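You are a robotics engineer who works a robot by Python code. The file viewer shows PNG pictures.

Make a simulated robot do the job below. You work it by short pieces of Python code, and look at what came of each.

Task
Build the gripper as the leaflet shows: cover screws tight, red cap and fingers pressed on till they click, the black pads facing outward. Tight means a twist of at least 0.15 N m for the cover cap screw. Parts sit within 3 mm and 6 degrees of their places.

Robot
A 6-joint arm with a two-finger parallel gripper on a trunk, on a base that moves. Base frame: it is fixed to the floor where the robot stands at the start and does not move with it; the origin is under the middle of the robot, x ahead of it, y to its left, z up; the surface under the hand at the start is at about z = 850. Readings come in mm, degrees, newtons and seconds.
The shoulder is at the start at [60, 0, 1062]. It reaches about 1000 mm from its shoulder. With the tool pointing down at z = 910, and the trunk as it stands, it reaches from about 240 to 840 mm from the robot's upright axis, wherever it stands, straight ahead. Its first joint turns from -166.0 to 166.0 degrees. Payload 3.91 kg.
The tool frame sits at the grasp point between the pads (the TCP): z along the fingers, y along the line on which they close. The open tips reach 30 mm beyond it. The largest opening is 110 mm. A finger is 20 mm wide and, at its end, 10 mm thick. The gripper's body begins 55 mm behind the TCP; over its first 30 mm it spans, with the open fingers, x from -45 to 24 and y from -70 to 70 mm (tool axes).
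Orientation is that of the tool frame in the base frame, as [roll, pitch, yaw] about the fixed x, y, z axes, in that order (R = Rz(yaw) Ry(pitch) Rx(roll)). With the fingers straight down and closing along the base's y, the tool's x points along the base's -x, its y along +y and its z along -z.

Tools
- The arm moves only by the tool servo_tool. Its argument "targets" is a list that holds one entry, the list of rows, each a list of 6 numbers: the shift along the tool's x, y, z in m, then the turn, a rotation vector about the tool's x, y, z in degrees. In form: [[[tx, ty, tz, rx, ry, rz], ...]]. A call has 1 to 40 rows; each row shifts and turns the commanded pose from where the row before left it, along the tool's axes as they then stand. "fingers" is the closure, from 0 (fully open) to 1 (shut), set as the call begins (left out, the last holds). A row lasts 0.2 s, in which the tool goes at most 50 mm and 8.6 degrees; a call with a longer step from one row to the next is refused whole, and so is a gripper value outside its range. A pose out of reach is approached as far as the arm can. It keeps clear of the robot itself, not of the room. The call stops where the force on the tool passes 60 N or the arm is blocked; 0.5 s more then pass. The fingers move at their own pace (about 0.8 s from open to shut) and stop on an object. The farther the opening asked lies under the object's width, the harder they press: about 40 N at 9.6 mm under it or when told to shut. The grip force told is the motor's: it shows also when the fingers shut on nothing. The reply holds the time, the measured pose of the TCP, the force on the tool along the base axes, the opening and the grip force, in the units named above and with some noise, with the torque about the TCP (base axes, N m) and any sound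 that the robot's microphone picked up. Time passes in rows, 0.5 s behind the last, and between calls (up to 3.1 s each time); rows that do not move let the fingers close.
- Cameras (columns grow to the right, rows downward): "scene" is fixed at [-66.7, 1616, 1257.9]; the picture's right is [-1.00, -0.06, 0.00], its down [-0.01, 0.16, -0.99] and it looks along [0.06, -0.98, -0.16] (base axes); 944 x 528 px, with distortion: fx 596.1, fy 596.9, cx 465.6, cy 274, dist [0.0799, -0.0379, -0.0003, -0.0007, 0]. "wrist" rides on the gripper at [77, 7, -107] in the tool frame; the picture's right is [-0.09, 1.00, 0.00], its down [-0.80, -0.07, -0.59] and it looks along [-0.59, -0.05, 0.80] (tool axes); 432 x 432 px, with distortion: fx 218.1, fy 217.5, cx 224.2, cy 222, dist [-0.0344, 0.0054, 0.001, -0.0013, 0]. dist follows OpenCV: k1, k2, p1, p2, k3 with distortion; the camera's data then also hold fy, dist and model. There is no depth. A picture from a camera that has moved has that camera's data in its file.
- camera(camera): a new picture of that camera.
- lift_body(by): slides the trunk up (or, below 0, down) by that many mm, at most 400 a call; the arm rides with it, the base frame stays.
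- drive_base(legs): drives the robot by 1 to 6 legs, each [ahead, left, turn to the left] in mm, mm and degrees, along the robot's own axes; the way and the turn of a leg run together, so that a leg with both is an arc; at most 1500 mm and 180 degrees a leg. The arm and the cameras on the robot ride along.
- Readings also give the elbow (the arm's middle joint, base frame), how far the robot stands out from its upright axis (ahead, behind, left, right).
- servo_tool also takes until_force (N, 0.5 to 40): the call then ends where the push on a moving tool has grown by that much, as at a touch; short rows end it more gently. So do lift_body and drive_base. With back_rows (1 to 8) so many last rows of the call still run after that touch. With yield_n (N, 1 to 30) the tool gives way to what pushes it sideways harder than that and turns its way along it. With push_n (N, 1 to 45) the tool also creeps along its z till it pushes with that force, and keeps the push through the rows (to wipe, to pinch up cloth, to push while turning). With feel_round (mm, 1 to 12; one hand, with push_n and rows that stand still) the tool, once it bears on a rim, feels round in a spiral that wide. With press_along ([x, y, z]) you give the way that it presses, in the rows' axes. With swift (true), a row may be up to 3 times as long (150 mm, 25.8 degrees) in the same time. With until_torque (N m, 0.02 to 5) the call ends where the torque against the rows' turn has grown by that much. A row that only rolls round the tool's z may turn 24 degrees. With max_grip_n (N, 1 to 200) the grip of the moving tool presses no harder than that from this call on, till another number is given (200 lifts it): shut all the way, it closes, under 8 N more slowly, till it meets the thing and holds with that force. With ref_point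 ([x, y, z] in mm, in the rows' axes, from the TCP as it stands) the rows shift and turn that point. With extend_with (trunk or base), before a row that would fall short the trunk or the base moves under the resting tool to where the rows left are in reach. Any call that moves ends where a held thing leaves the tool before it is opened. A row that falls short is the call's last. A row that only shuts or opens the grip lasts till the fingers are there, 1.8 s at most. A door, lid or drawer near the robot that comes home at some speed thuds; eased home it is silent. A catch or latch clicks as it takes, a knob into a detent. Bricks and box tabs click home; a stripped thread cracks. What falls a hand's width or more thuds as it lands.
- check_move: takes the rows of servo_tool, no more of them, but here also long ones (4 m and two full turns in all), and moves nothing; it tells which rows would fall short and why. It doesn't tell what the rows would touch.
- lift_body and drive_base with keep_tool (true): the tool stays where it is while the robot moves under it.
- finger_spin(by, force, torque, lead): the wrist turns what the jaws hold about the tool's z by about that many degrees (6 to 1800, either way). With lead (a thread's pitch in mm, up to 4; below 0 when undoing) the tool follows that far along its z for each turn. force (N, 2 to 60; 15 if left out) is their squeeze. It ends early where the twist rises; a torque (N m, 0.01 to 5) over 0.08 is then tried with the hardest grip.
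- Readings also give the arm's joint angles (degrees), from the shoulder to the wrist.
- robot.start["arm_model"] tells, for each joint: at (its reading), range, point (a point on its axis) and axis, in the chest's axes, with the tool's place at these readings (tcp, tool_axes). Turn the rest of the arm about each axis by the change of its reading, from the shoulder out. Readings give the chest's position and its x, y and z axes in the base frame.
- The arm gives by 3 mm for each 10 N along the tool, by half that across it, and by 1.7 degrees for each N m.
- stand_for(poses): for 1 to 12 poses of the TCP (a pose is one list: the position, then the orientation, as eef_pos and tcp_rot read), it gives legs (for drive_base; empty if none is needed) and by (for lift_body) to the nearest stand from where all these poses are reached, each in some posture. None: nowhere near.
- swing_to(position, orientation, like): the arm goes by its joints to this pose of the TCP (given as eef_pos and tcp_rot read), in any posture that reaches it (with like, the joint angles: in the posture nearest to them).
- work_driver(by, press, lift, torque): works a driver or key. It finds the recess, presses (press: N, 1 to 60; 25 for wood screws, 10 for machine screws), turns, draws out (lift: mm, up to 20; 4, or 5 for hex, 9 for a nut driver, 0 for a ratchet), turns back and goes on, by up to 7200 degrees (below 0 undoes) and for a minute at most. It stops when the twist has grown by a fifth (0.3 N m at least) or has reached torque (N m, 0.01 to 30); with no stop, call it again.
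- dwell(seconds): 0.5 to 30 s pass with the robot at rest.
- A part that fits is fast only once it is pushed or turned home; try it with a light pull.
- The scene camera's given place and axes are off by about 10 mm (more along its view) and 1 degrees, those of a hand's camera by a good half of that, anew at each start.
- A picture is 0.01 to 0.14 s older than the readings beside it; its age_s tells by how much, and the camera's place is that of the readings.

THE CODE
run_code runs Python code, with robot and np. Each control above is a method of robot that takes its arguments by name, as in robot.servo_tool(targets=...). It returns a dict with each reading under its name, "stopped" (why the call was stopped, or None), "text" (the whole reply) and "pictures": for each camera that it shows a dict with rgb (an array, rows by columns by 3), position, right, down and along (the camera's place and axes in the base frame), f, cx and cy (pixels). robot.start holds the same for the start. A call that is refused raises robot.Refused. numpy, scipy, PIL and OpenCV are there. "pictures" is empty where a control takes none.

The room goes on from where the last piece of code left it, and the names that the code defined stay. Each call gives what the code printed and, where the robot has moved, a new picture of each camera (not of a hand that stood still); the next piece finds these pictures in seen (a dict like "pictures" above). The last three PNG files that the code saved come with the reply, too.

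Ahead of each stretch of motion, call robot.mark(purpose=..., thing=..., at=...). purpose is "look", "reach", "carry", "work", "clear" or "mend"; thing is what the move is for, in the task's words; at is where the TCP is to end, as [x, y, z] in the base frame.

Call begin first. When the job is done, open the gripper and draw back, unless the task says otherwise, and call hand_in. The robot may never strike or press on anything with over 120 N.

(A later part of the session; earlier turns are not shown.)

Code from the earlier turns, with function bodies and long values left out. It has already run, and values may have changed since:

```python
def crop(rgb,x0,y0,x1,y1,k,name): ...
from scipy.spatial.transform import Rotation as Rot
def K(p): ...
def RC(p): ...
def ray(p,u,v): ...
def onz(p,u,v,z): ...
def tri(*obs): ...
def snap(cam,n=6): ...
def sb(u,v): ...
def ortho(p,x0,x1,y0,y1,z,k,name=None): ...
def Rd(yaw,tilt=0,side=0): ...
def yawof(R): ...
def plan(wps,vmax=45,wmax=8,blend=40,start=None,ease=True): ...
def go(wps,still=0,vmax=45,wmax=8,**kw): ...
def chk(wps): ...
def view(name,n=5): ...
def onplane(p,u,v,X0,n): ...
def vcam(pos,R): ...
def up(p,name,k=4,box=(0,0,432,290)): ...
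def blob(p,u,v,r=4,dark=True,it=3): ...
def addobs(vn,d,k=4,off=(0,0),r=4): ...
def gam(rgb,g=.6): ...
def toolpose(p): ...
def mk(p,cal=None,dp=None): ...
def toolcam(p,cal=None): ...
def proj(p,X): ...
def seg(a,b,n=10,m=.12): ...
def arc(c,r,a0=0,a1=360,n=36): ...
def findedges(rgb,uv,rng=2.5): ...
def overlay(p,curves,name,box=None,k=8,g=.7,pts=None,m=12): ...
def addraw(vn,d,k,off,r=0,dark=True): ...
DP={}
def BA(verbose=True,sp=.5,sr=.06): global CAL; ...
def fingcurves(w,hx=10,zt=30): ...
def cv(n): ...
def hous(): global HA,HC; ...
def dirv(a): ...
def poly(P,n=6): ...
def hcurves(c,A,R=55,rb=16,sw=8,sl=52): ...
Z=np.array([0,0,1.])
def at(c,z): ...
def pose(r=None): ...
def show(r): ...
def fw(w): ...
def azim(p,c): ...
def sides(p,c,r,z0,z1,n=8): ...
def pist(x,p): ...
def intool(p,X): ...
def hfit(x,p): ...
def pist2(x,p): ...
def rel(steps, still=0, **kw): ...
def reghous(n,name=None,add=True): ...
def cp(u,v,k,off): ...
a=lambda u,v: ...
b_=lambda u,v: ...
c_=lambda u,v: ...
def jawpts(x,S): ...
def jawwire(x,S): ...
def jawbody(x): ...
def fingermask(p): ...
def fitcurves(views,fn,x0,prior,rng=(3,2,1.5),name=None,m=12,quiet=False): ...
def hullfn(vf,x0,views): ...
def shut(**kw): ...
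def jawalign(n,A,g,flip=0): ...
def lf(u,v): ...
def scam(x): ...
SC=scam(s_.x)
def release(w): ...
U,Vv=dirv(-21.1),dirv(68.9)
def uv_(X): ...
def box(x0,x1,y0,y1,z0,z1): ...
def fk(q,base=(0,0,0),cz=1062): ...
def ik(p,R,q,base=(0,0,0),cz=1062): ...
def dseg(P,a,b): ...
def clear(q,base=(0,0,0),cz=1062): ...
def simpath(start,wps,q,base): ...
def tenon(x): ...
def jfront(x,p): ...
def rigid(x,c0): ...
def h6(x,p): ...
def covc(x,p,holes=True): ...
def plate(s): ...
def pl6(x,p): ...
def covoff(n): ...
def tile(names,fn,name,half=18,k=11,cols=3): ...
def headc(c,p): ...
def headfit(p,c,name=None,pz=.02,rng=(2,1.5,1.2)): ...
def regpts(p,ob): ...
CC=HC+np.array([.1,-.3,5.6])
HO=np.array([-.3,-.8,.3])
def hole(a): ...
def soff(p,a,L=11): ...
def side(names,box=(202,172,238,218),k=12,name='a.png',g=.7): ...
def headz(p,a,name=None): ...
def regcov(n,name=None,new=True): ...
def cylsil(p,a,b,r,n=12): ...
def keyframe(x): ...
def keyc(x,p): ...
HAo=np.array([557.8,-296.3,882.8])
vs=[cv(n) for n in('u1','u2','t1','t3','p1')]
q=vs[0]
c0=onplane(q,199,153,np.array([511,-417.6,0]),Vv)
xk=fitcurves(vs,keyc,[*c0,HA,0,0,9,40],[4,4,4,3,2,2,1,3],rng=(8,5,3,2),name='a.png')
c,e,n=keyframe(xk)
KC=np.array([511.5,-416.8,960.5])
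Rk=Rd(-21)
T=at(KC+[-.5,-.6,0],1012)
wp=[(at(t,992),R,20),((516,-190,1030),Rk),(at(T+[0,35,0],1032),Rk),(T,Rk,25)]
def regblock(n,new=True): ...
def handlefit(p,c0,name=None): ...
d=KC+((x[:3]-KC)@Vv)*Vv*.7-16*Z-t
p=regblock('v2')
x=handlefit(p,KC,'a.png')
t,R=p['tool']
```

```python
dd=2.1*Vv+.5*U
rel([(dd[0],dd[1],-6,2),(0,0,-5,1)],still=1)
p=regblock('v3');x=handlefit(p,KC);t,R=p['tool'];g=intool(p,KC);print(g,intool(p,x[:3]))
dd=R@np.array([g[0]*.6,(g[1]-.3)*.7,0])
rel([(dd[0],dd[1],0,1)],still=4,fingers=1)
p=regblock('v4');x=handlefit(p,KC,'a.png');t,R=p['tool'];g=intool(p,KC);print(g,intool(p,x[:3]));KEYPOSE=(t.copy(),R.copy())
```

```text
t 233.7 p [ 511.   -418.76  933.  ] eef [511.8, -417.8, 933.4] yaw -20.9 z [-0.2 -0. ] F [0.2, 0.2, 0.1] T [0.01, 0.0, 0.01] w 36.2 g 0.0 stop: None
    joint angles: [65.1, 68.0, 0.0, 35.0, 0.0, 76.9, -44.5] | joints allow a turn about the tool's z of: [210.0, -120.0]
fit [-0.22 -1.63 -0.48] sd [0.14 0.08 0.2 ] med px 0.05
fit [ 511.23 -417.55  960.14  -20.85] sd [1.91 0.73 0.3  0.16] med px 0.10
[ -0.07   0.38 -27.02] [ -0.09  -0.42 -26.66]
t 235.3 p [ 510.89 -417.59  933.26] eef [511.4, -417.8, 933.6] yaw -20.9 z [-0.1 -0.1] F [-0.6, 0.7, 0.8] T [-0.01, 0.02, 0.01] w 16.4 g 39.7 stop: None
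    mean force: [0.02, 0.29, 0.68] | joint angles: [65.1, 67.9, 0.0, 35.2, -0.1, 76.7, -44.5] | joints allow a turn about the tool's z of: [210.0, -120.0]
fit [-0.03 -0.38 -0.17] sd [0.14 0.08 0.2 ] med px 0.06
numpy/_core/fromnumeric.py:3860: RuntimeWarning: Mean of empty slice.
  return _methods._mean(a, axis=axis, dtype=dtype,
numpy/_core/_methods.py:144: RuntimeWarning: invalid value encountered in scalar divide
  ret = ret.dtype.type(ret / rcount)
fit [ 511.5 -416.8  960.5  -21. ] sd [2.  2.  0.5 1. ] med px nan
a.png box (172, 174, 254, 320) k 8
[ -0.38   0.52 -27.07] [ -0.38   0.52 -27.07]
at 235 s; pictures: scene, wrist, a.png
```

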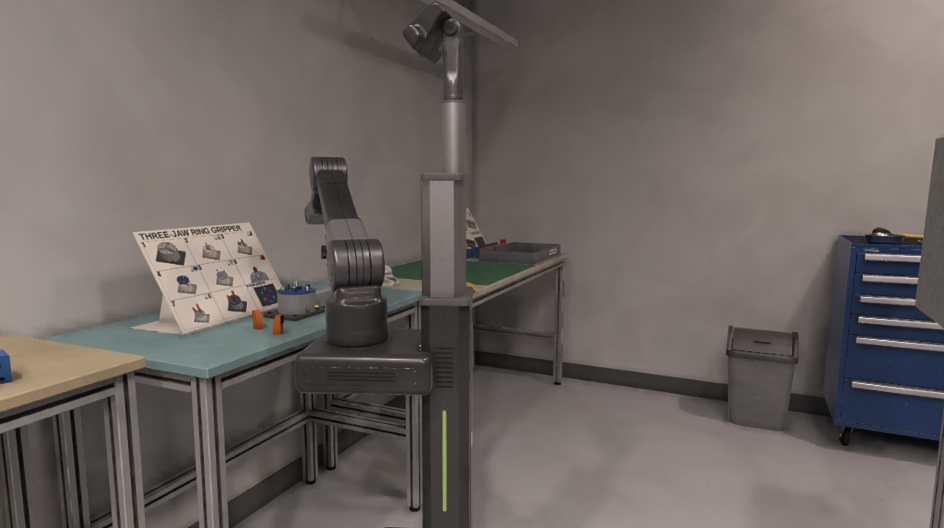

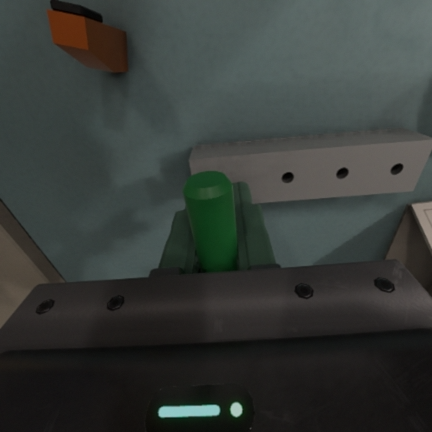

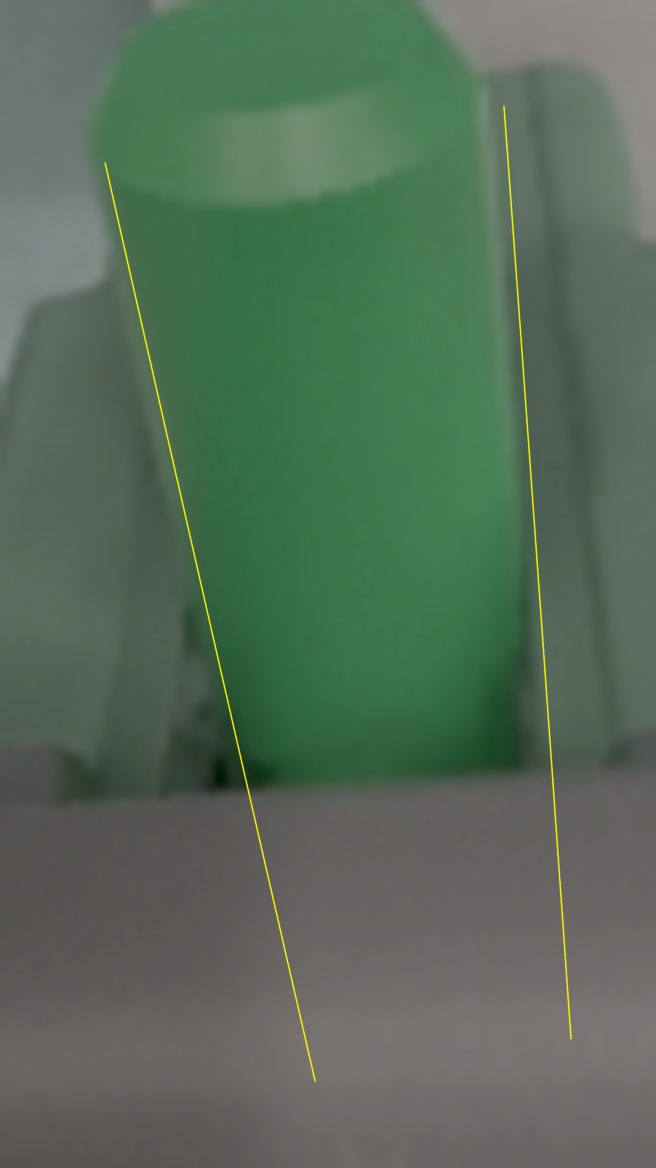

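```python
R=Rd(-21);T=hole(180)+HO+(13.5+8+84)*Z
robot.mark(purpose='carry',thing='hex key',at=[float(v) for v in T])
p0,R1=pose()
go([(p0+42*Z,R1,14),(at(p0+.15*(T-p0),1030),R),(at(p0+.65*(T-p0),1055),R),(T+14*Z,R,25),(T,R,10)],still=2)
p=regcov('v5');t,R=p['tool'];print(t-hole(180))
overlay(p,[arc(t+R@[0,0,l],3,HA+90,HA+270) for l in(70,76,82)]+headc(hole(180)+13.5*Z,p),'a.png',m=22)
Sx=snap('scene',8);overlay(dict(SC,rgb=Sx['rgb']),[(t+R@[0,0,l])[None] for l in(30,70,76,82)]+[(hole(180)+13.5*Z)[None]],'c.png',box=(275,245,330,300),k=18)
```

```text
t 239.0 p [ 519.74 -120.55 1030.48] eef [518.7, -120.8, 1030.7] yaw -21.0 z [-0.1 -0.1] F [-1.0, -0.6, -1.2] T [0.0, 0.0, 0.03] w 16.4 g 40.0 stop: None
    mean force: [-0.19, -0.09, -0.75] | joint angles: [48.7, 29.4, 0.0, 90.9, -0.2, 59.5, -28.1] | joints allow a turn about the tool's z of: [200.0, -140.0]
fit [ 556.63 -135.74  923.89] sd [0.11 0.08 0.31] med px 0.06
[  0.52   0.48 106.59]
a.png box (190, 129, 249, 194) k 14
c.png box (275, 245, 330, 300) k 18
at 239 s; pictures: scene, wrist, a.png, c.png
```

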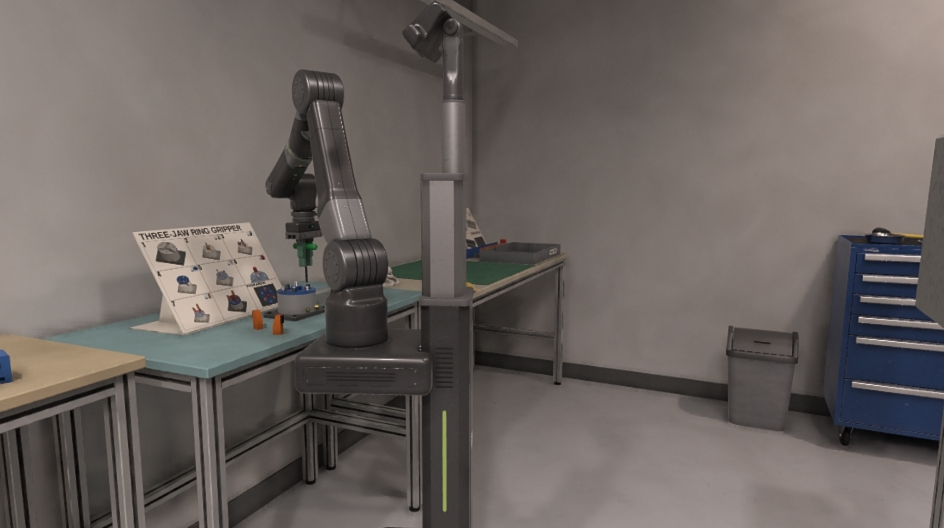

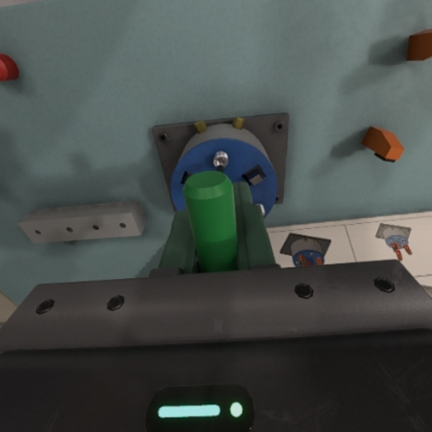

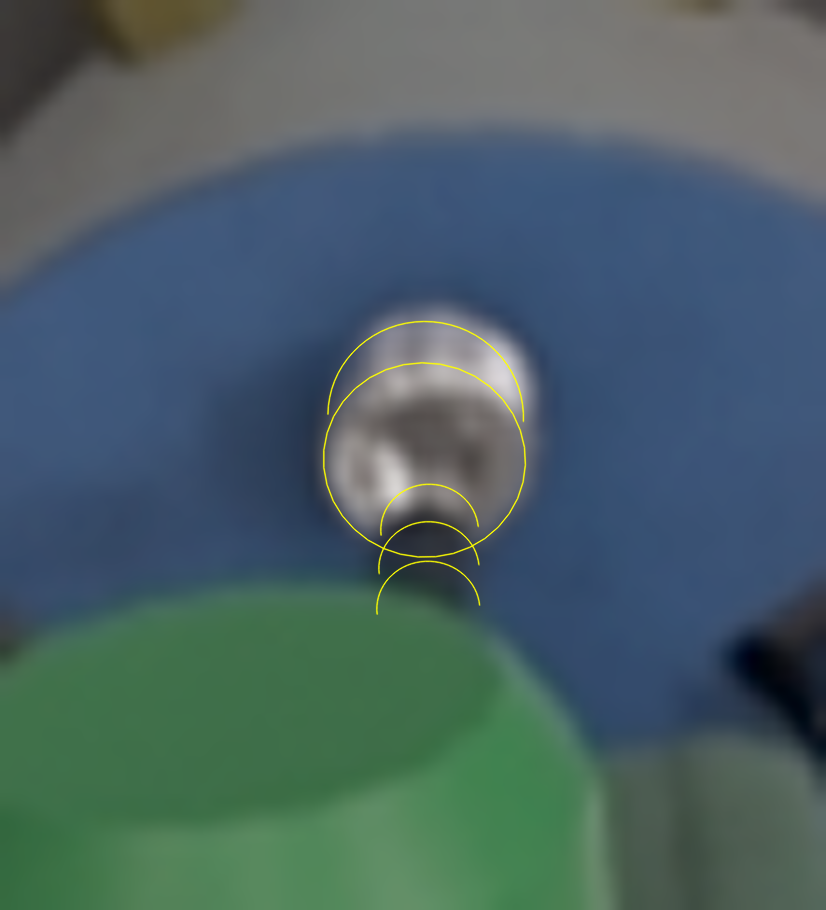

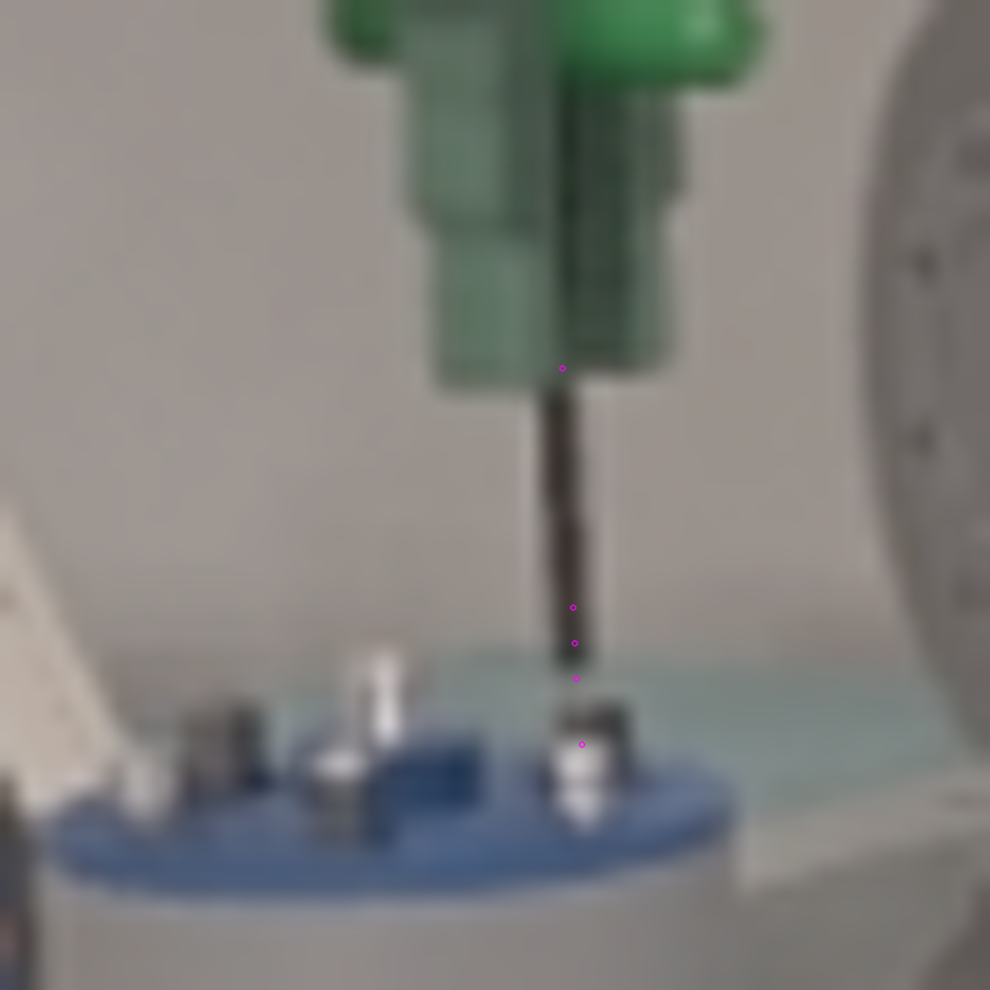

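```python
KL=78.
robot.mark(purpose='work',thing='third cover screw',at=[float(v) for v in hole(180)+(KL+4)*Z])
rel([(-.7,-.2,-11,3)],still=1)
p=regcov('v6');t,R=p['tool'];d=t+R@[0,0,KL]-hole(180);print(d)
if np.hypot(*d[:2])<1.6:
    r=show(robot.work_driver(by=2160,press=10,lift=5,torque=.35))
    p=regcov('v7');t,R=p['tool'];print(t+R@[0,0,KL]-hole(180))
overlay(p,[arc(t+R@[0,0,KL],3,yawof(R)+90,yawof(R)+270)]+headc(hole(180)+8*Z,p),'a.png',m=22)
Sx=snap('scene',8);overlay(dict(SC,rgb=Sx['rgb']),[(t+R@[0,0,l])[None] for l in(30,KL)]+[(hole(180)+8*Z)[None]],'c.png',box=(275,245,330,300),k=18)
```

```text
t 239.9 p [ 517.29 -121.42 1017.24] eef [517.0, -120.6, 1018.9] yaw -20.9 z [-0.1 -0.1] F [0.1, -0.1, -0.4] T [0.0, 0.02, 0.02] w 16.4 g 39.5 stop: None
    joint angles: [48.9, 30.4, 0.0, 91.7, -0.2, 57.7, -28.2] | joints allow a turn about the tool's z of: [200.0, -140.0]
fit [ 555.68 -135.97  922.92] sd [0.11 0.08 0.3 ] med px 0.09
[-1.09 -0.27 16.32]
t 294.9 p [ 517.15 -120.1  1016.5 ] eef [517.4, -119.5, 1016.9] yaw 174.2 z [-0.2  1.2] F [0.6, 0.0, -0.5] T [0.01, 0.0, 0.01] w 16.4 g 40.3 stop: None
    joint angles: [49.2, 30.9, 0.0, 91.3, 0.6, 58.9, 136.1] | turned: 727.0
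fit [ 554.81 -135.46  923.63] sd [0.04 0.05 0.12] med px 0.12
[-0.5   2.35 14.89]
a.png box (193, 131, 252, 193) k 14
c.png box (275, 245, 330, 300) k 18
at 295 s; pictures: scene, wrist, a.png, c.png
```

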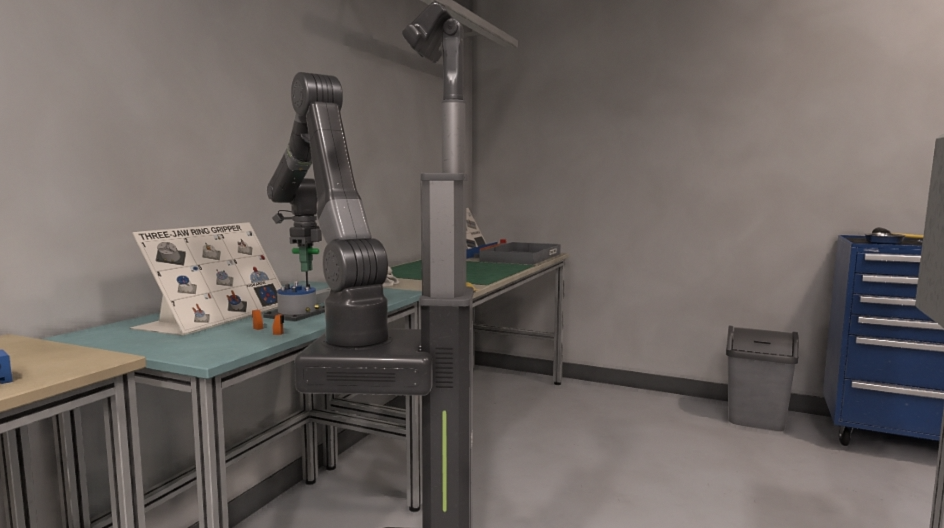

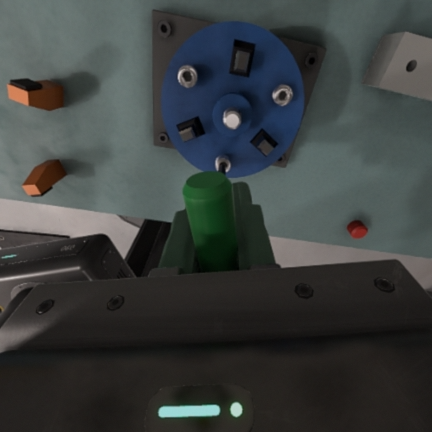

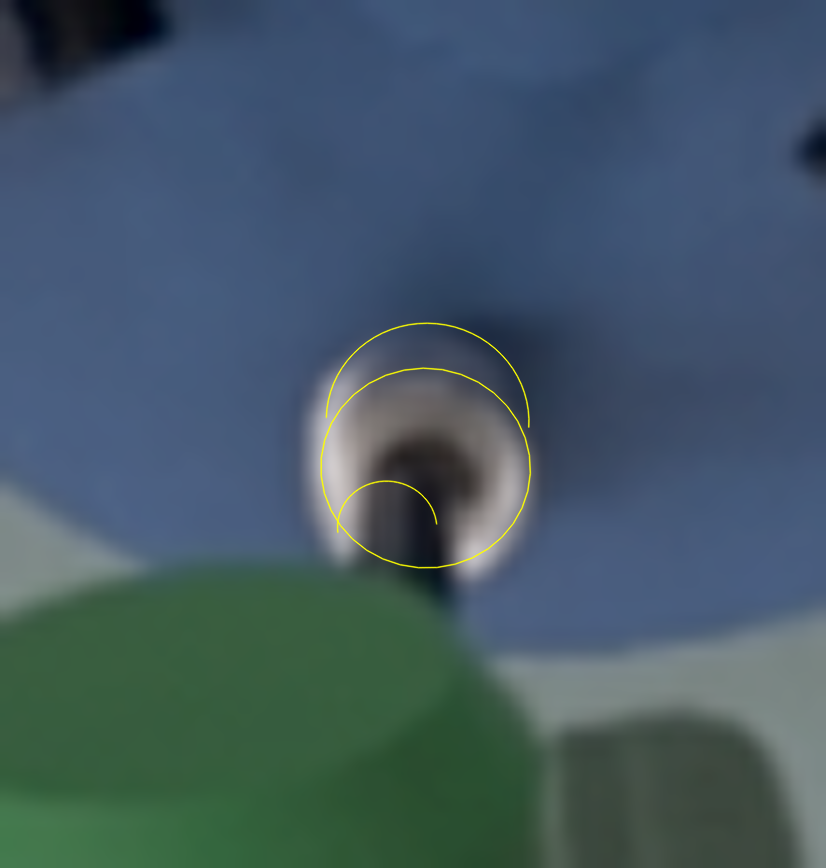

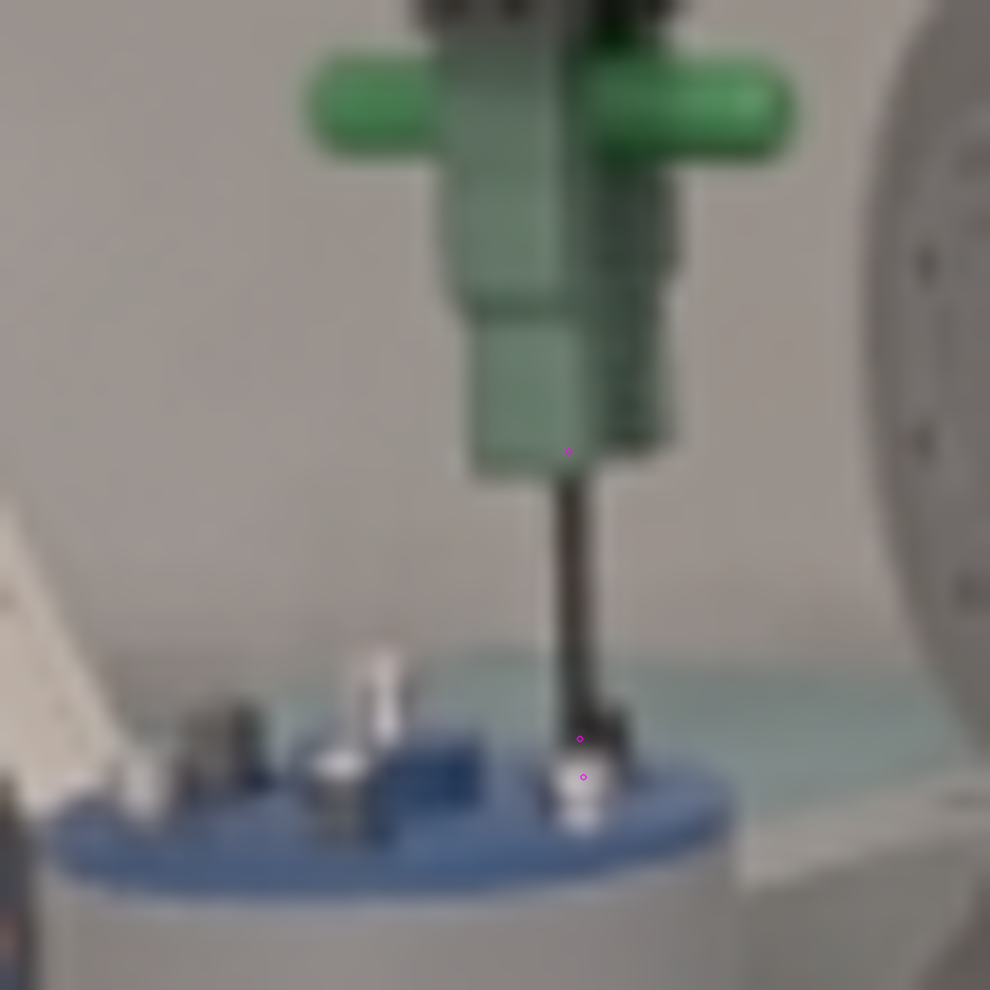

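```python
def tiptool(p,guess=(0,1.2),name=None):
    tc=toolcam(p);tc.pop('width')
    def fn(x,q):
        tip=np.array([x[0],x[1],KL]);top=np.array([0,0,-27.]);n=(tip-top)/105
        return cylsil(q,tip-n*5,tip-n*.5,2.9,5)+[arc(tip,2.9,-60,60,7)]
    x=fitcurves([tc],fn,guess,[2,2],rng=(2,1.5,1.5),name=name,m=15);return np.array([x[0],x[1],KL])
gk=tiptool(p,(.5,1.3),'a.png');t,R=p['tool'];print(t+R@gk-hole(180),R@(gk-[0,0,-27])/105*57.3)
for a in(300,60): 
    q=blob(p,*proj(p,[hole(a)+(8 if a==300 else 13)*Z])[0],7);print(a,onz(p,*q,hole(a)[2]+8)-hole(a),onz(p,*q,hole(a)[2]+13)-hole(a))
def keyR(yaw,gk):
    k=gk-[0,0,-27];k=k/np.linalg.norm(k);return Rd(yaw)@Rot.from_rotvec(np.cross(k,[0,0,1.])).as_matrix()
def relgo(p,T,R,n=2,still=1,**kw):
    rows=plan([(T,R,12)],start=p['tool'])+[[0.]*6]*still;return show(robot.servo_tool(targets=[rows],**kw))
R2=keyR(yawof(R),gk);T=hole(180)+15*Z-R2@gk;relgo(p,T,R2)
r=show(robot.work_driver(by=2160,press=10,lift=5,torque=.35))
def keyview(n,a):
    p=regcov(n);t,R=p['tool'];print(t+R@gk-hole(a))
    overlay(p,[arc(t+R@gk,2.9,yawof(R)+90,yawof(R)+270)]+headc(hole(a)+8*Z,p),'b.png',m=22)
    Sx=snap('scene',8);overlay(dict(SC,rgb=Sx['rgb']),[(t+R@gk)[None]]+[(hole(a)+8*Z)[None]],'c.png',box=(270,245,325,300),k=18);return p
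p=keyview('v8',180)
```

```text
fit [2.6  1.61] sd [0.2  0.11] med px 0.12
a.png box (203, 146, 240, 182) k 14
[ 1.92  0.48 14.84] [  1.13   0.22 -57.31]
300 [-0.01  1.16  8.  ] [ 0.74  2.13 13.  ]
60 [0.16 1.07 8.  ] [ 0.21  0.27 13.  ]
t 296.0 p [ 518.88 -119.75 1015.72] eef [517.9, -119.8, 1016.8] yaw 174.4 z [-1.4  1.1] F [-0.4, 0.2, -0.7] T [-0.01, -0.01, -0.01] w 16.4 g 39.6 stop: None
    joint angles: [48.7, 31.1, 0.0, 91.1, -0.6, 59.5, 136.9] | joints allow a turn about the tool's z of: [30.0, -310.0]
t 342.2 p [ 518.06 -120.99 1007.47] eef [518.7, -121.0, 1007.6] yaw -45.6 z [-0.4 -1.2] F [0.3, -0.6, -0.6] T [0.01, 0.07, 0.0] w 16.4 g 39.7 stop: the twist has grown
    joint angles: [48.4, 31.2, 0.0, 92.9, -1.3, 55.2, -2.5] | turned: 633.0 | stopped: the twist has grown
fit [ 555.57 -135.97  923.01] sd [0.18 0.08 0.38] med px 0.08
[-1.37  1.67  6.43]
b.png box (191, 135, 251, 197) k 14
c.png box (270, 245, 325, 300) k 18
at 342 s; pictures: scene, wrist, a.png, b.png, c.png
```

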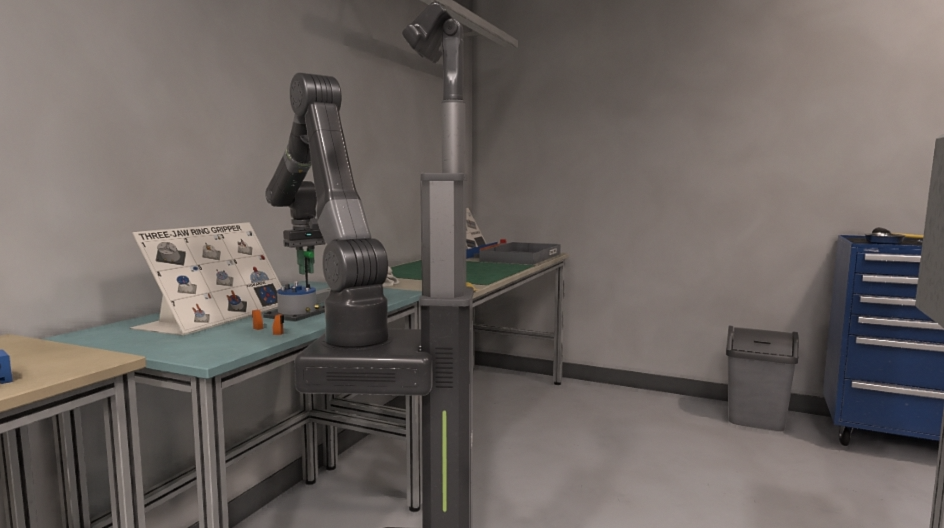

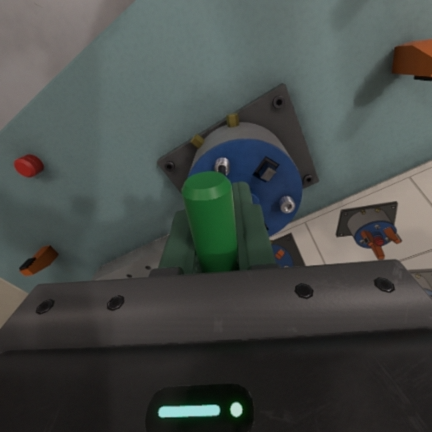

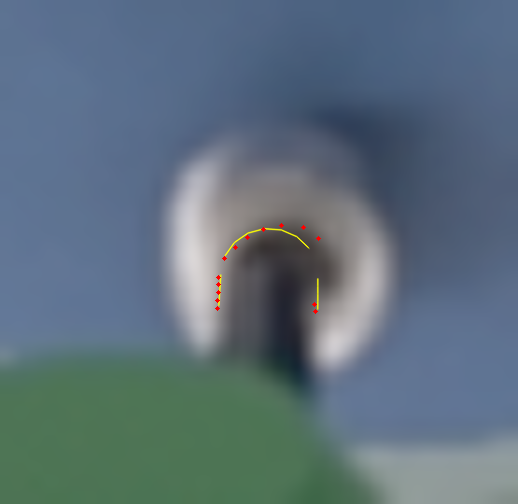

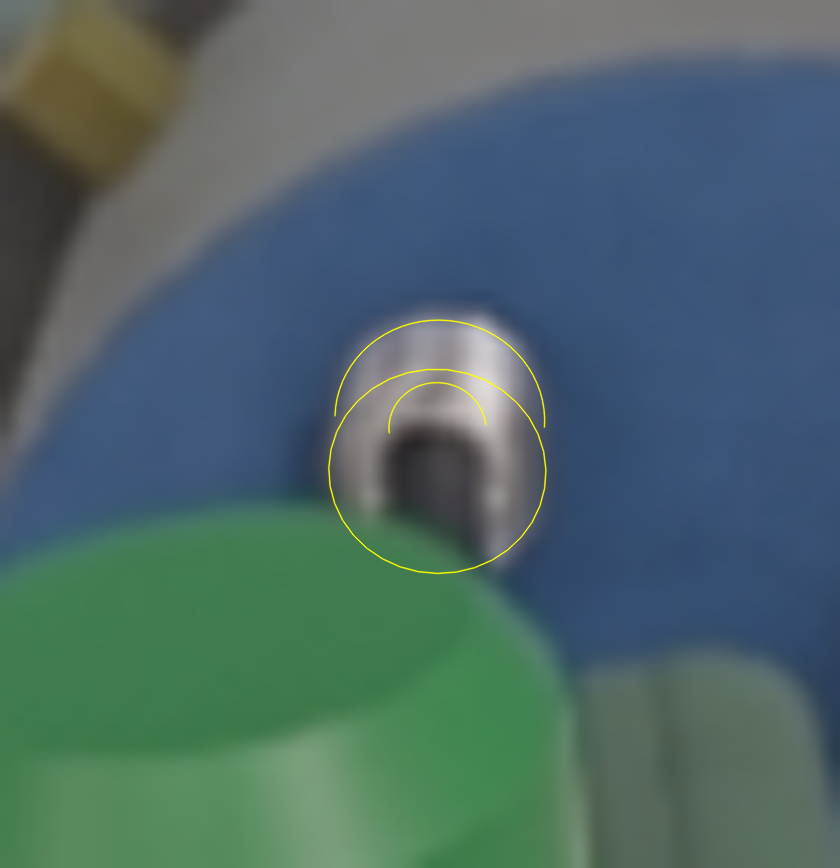

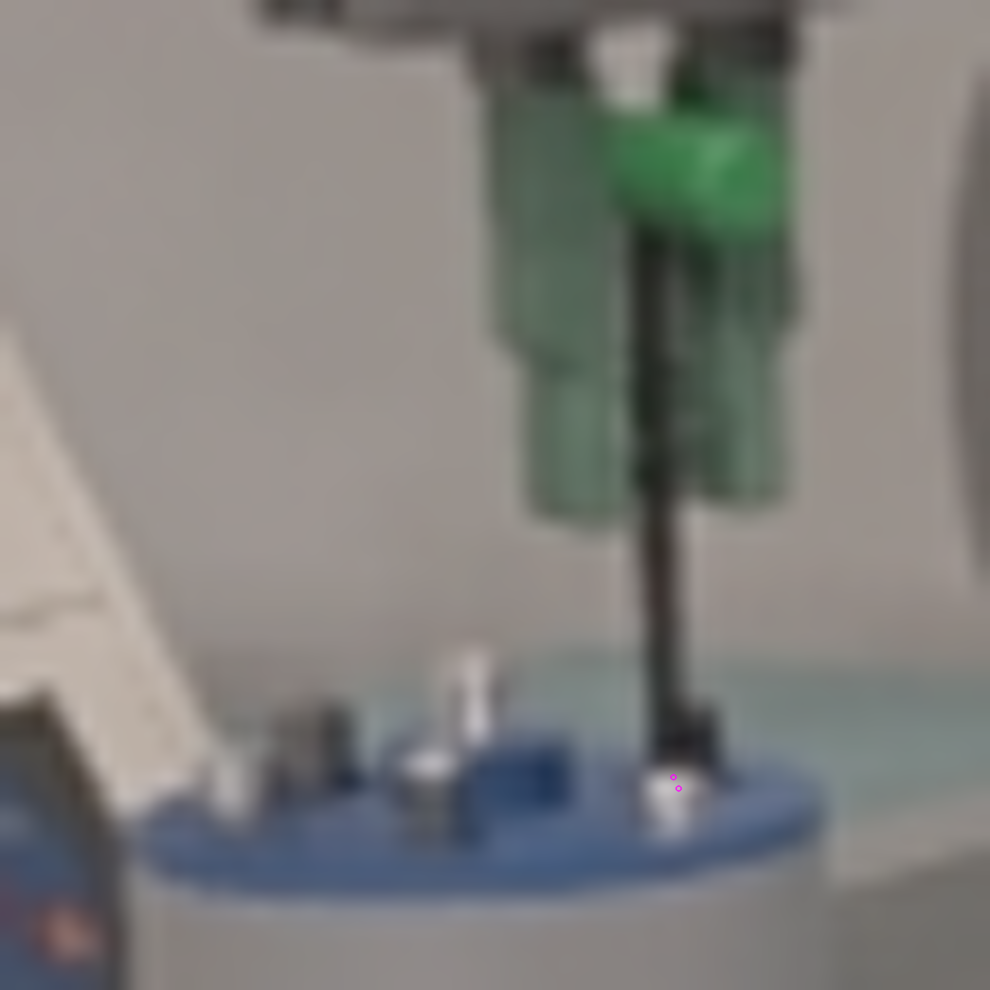

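```python
gk=np.array([.45,1.4,KL])
def twistcheck(push=.003,n=12):
    r=show(robot.servo_tool(targets=[[[0,0,push,0,0,0]]+[[0,0,0,0,0,1.5]]*n],until_torque=.25,ref_point=[float(v) for v in gk]));return r
r=twistcheck()
```

```text
t 343.9 p [ 517.88 -121.7  1007.77] eef [518.7, -121.3, 1007.4] yaw -50.8 z [-0.4 -1.3] F [-0.6, 0.0, -0.4] T [0.03, 0.04, 0.04] w 16.4 g 38.9 stop: stopped in row 7: the torque grew by the amount asked; the commanded pose is now the measured one
    joint angles: [48.4, 31.2, 0.0, 93.0, -1.3, 55.0, 2.7] | joints allow a turn about the tool's z of: [170.0, -170.0] | stopped in row 7: the torque grew by the amount asked; the commanded pose is now the measured one
at 344 s; pictures: scene, wrist
```

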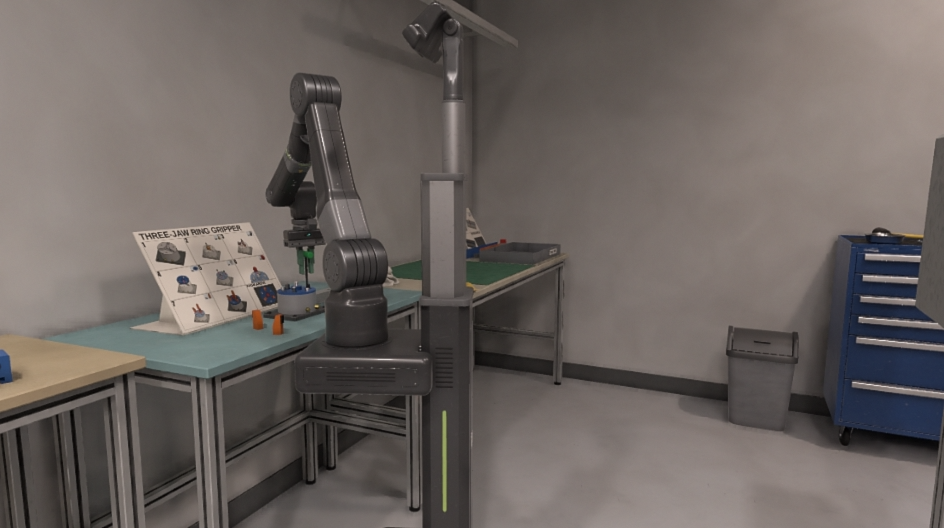

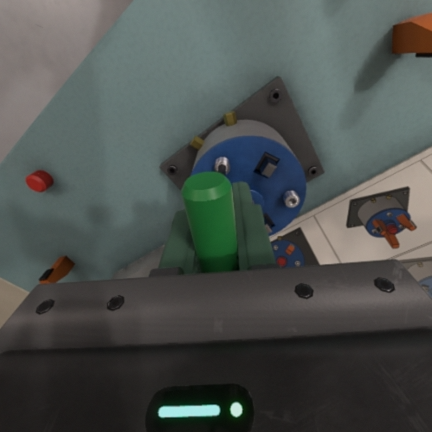

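```python
def keyto(a,h,yaw):
    p=regcov('kx');t,R=p['tool'];R2=keyR(yaw,gk);T=hole(a)+h*Z-R2@gk;zt=hole(a)[2]+KL+36
    Rm=R@Rot.from_rotvec(Rot.from_matrix(R.T@R2).as_rotvec()/2).as_matrix()
    rows=plan([(t+14*Z,R,8),(at(t+.15*(T-t),zt-4),R,20),(at((t+T)/2,zt+3),Rm,25),(at(T,zt-4),R2,20),(T,R2,8)],start=(t,R))+[[0.]*6]*2
    show(robot.servo_tool(targets=[rows]));return keyfine(a,h)
def keyfine(a,h,tol=1.2):
    p=regcov('kx');t,R=p['tool'];d=hole(a)+h*Z-t-R@gk;print('off',d)
    if np.hypot(*d[:2])>tol:
        rel([(d[0]*.8,d[1]*.8,d[2]*.5,1)],still=2);p=regcov('kx');t,R=p['tool'];d=hole(a)+h*Z-t-R@gk;print('off',d)
    return d
robot.mark(purpose='work',thing='second cover screw',at=[float(v) for v in hole(60)+(KL+6)*Z])
d=keyto(60,19.5,-40)
p=cv('kx');t,R=p['tool'];overlay(p,[arc(t+R@gk,2.9,yawof(R)+90,yawof(R)+270)]+headc(hole(60)+13*Z,p),'a.png',m=22)
if np.hypot(*d[:2])<1.5:
    r=show(robot.work_driver(by=2160,press=10,lift=5,torque=.35));p=keyview('x1',60)
```

```text
fit [ 555.23 -136.46  923.43] sd [0.17 0.08 0.36] med px 0.07
t 346.2 p [ 586.73 -111.96 1020.9 ] eef [588.0, -110.5, 1020.7] yaw -40.1 z [ 0.  -0.7] F [0.1, 0.3, -0.4] T [0.02, -0.01, -0.01] w 16.4 g 40.3 stop: None
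    mean force: [-0.11, 0.26, -0.67] | joint angles: [41.9, 33.6, 0.0, 86.1, -0.5, 59.7, -2.0] | joints allow a turn about the tool's z of: [170.0, -170.0]
fit [ 555.86 -136.47  924.46] sd [0.08 0.1  0.21] med px 0.10
off [-0.43  0.49  1.07]
a.png box (192, 131, 251, 193) k 14
t 409.0 p [ 581.45 -111.91 1017.77] eef [582.0, -111.4, 1018.0] yaw -32.5 z [ 2.  -0.3] F [-0.4, 0.9, -0.8] T [0.0, 0.01, -0.01] w 16.4 g 40.0 stop: the bit has found no recess
    mean force: [-0.02, 0.08, 2.93] | joint angles: [43.0, 33.1, 0.0, 87.1, 1.3, 58.0, -11.5] | turned: 0.0 | stopped: the bit has found no recess
fit [ 555.43 -135.6   923.48] sd [0.06 0.08 0.17] med px 0.08
[-1.94 -0.77 16.34]
b.png box (194, 132, 253, 193) k 14
c.png box (270, 245, 325, 300) k 18
at 409 s; pictures: scene, wrist, a.png, b.png, c.png
```

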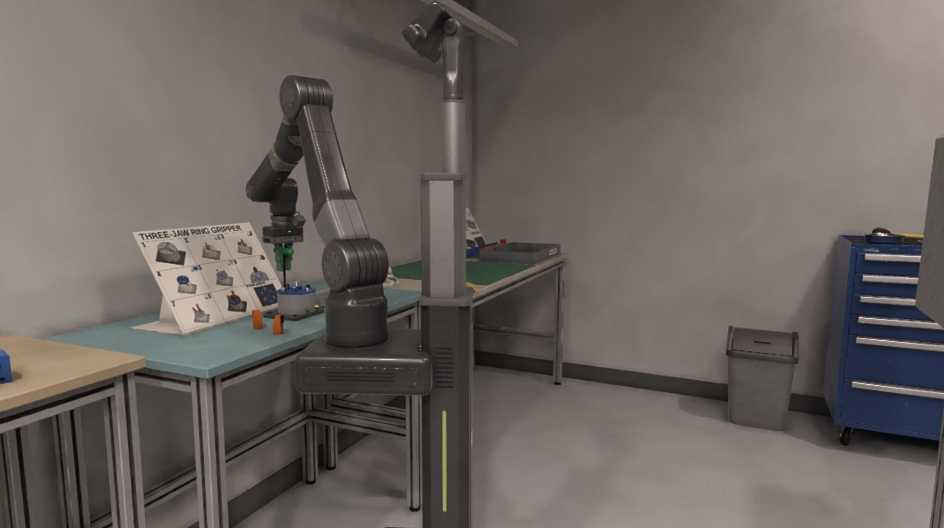

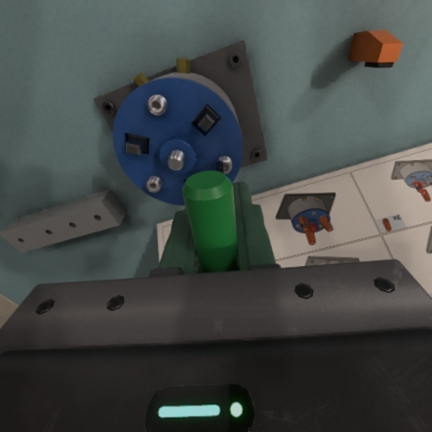

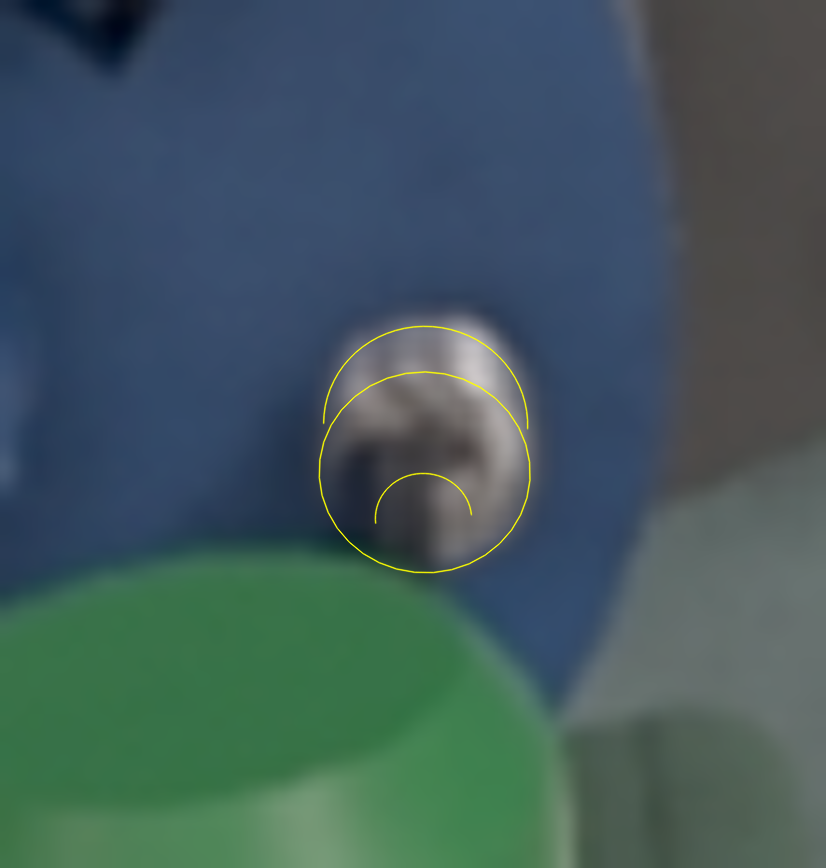

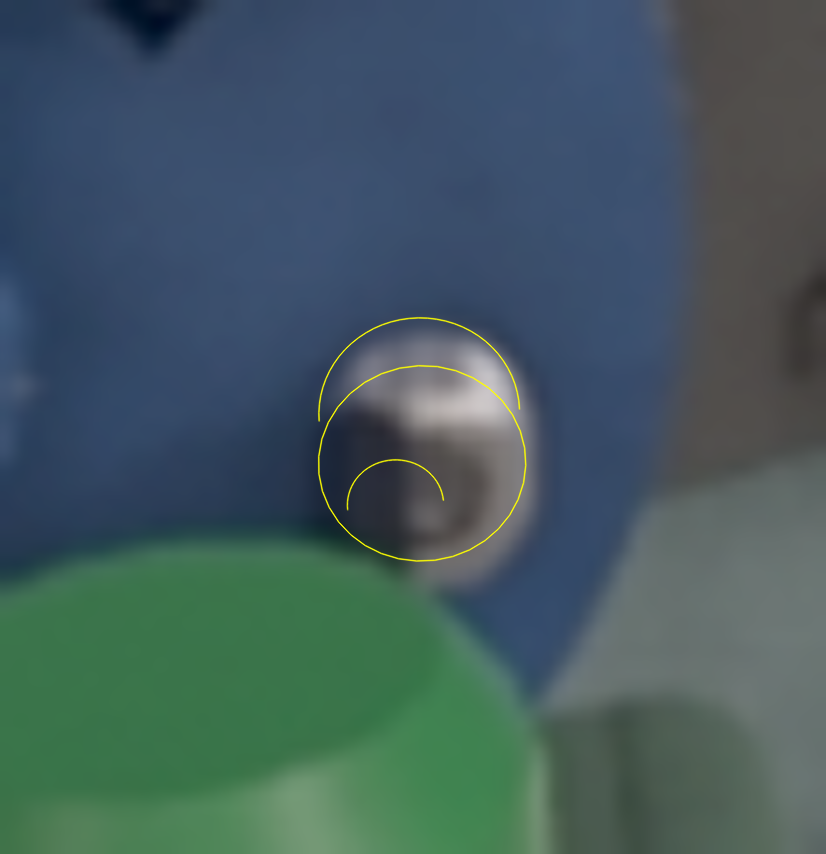

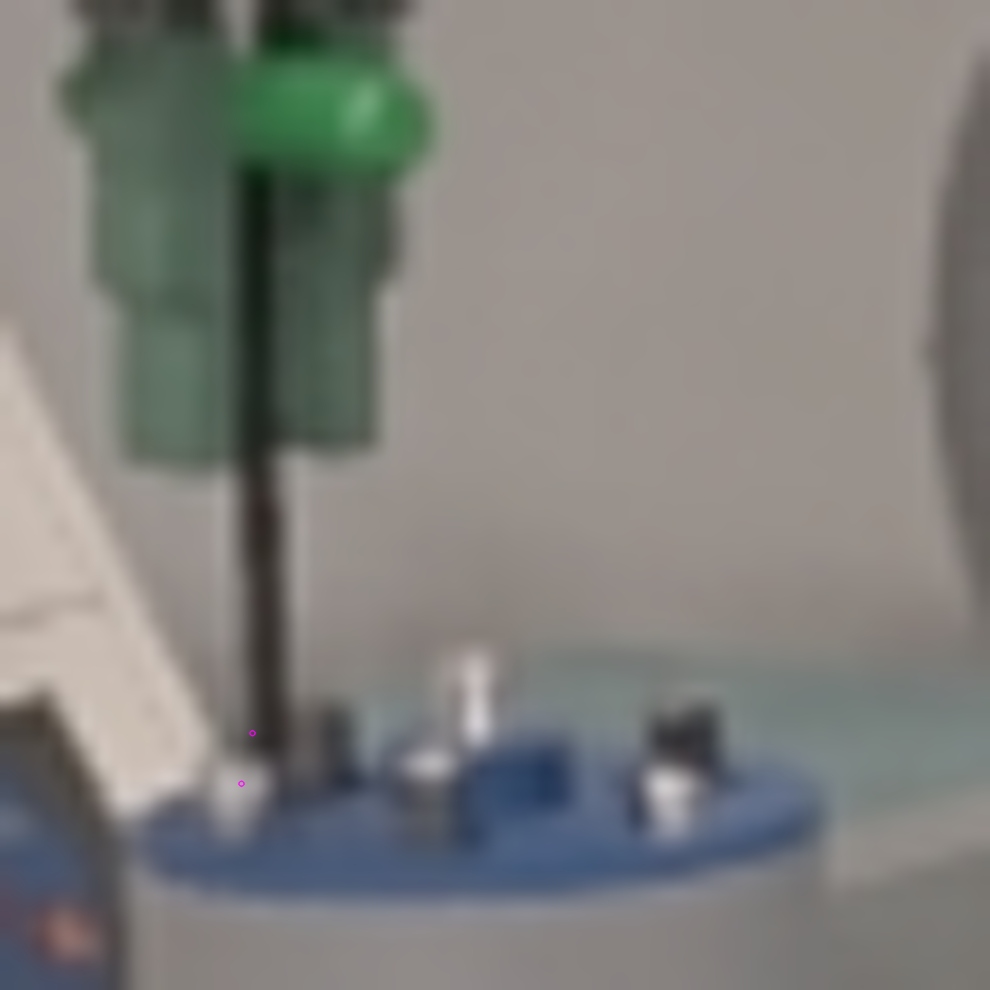

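```python
def scenereg():
    Sx=snap('scene',10);q=dict(SC,rgb=Sx['rgb'])
    def fn(x,p):
        o=x[0]*dirv(199.6)+x[1]*Z;a=azim(p,HC);return [arc(HC+o,56,a-60,a+60,24)]+cylsil(p,HC+o-4*Z,HC+o-22*Z,56,8)+[arc(CC+o,56,a+235,a+275,6),arc(CC+o,56,a+85,a+120,6)]
    x=fitcurves([q],fn,[0,0],[3,3],rng=(2,1.5),quiet=True);return dict(q,position=q['position']-x[0]*dirv(199.6)-x[1]*Z),x
def keymeas(p,g0,name='a.png'):
    q,x=scenereg();t,R=p['tool']
    def fn(x,v):
        tip=t+R@[0,0,KL]+x[0]*dirv(199.6);top=t+R@[0,0,-27]+x[1]*dirv(199.6);n=(tip-top)/105
        return cylsil(v,tip-n*44,tip-n*8,2.9,14)
    s=fitcurves([q],fn,[(R@g0-R@[0,0,KL])@dirv(199.6),0],[4,.5],rng=(1,1,1),name='c.png',m=14)
    print('scene shift',x,'tip along right',s[0],'model',(R@g0-R@[0,0,KL])@dirv(199.6),'axes',R[:,:2].T@dirv(199.6))
    tc=toolcam(p);top=np.array([0,0,-27.]);n=(g0-top)/105
    overlay(tc,cylsil(tc,g0-n*14,g0,2.9,3)+[arc(g0,2.9,-90,90,12)],name,box=(202,145,238,181),k=22,g=.6)
keymeas(p,np.array([3.7,-.9,KL]))
```

```text
fit [3.1  0.03] sd [0.28 0.47] med px 0.16
c.png box (268, 256, 299, 296) k 14
scene shift [-1.14  0.13] tip along right 3.095408418743366 model 2.9810930918467884 axes [ 0.61 -0.79]
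a.png box (202, 145, 238, 181) k 22
at 409 s; pictures: c.png, a.png
```

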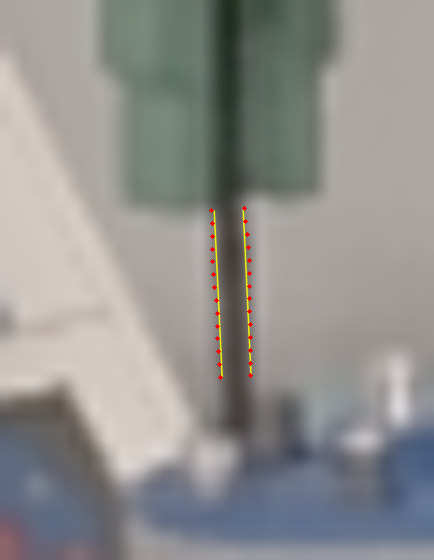

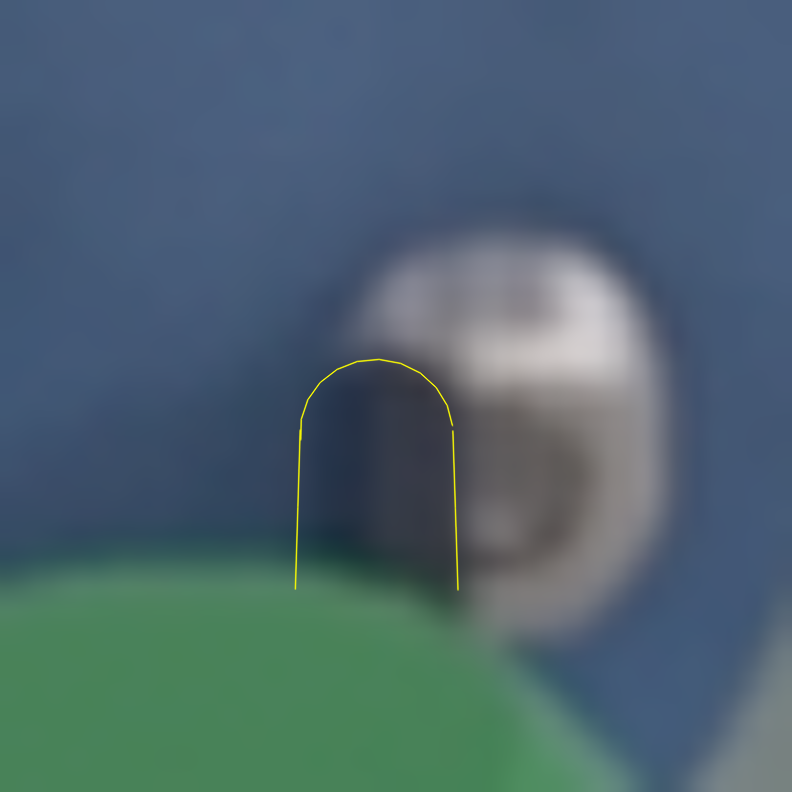

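```python
gk=np.array([3.8,-.8,KL]);print(onz(p,*cp(510,475,22,(202,145)),hole(60)[2]+13)-hole(60))
def hole(a): return HC+40*dirv(HA+a)+5.6*Z+[0,.55,0]
robot.mark(purpose='mend',thing='second cover screw',at=[float(v) for v in hole(60)+(KL+19)*Z])
R2=Rd(-32.5);relgo(p,hole(60)+19*Z-R2@gk,R2,still=2)
d=keyfine(60,19,.9);p=cv('kx');keymeas(p,gk)
```

```text
[-0.22  1.17 13.  ]
t 409.9 p [ 590.31 -110.94 1020.9 ] eef [591.1, -110.6, 1020.7] yaw -32.6 z [0.1 0. ] F [-0.2, -0.2, -0.5] T [-0.01, 0.03, 0.02] w 16.4 g 40.2 stop: None
    mean force: [0.01, 0.13, -0.42] | joint angles: [41.8, 34.0, 0.0, 85.2, 0.2, 60.6, -9.6] | joints allow a turn about the tool's z of: [180.0, -160.0]
fit [ 555.39 -135.87  923.96] sd [0.06 0.08 0.17] med px 0.07
off [-0.43 -0.39  0.06]
fit [3.01 0.43] sd [0.31 0.68] med px 0.07
c.png box (265, 255, 296, 295) k 14
scene shift [-1.19  0.13] tip along right 3.00561087241088 model 2.9599062720991216 axes [ 0.61 -0.79]
a.png box (202, 145, 238, 181) k 22
at 410 s; pictures: scene, wrist, c.png, a.png
```

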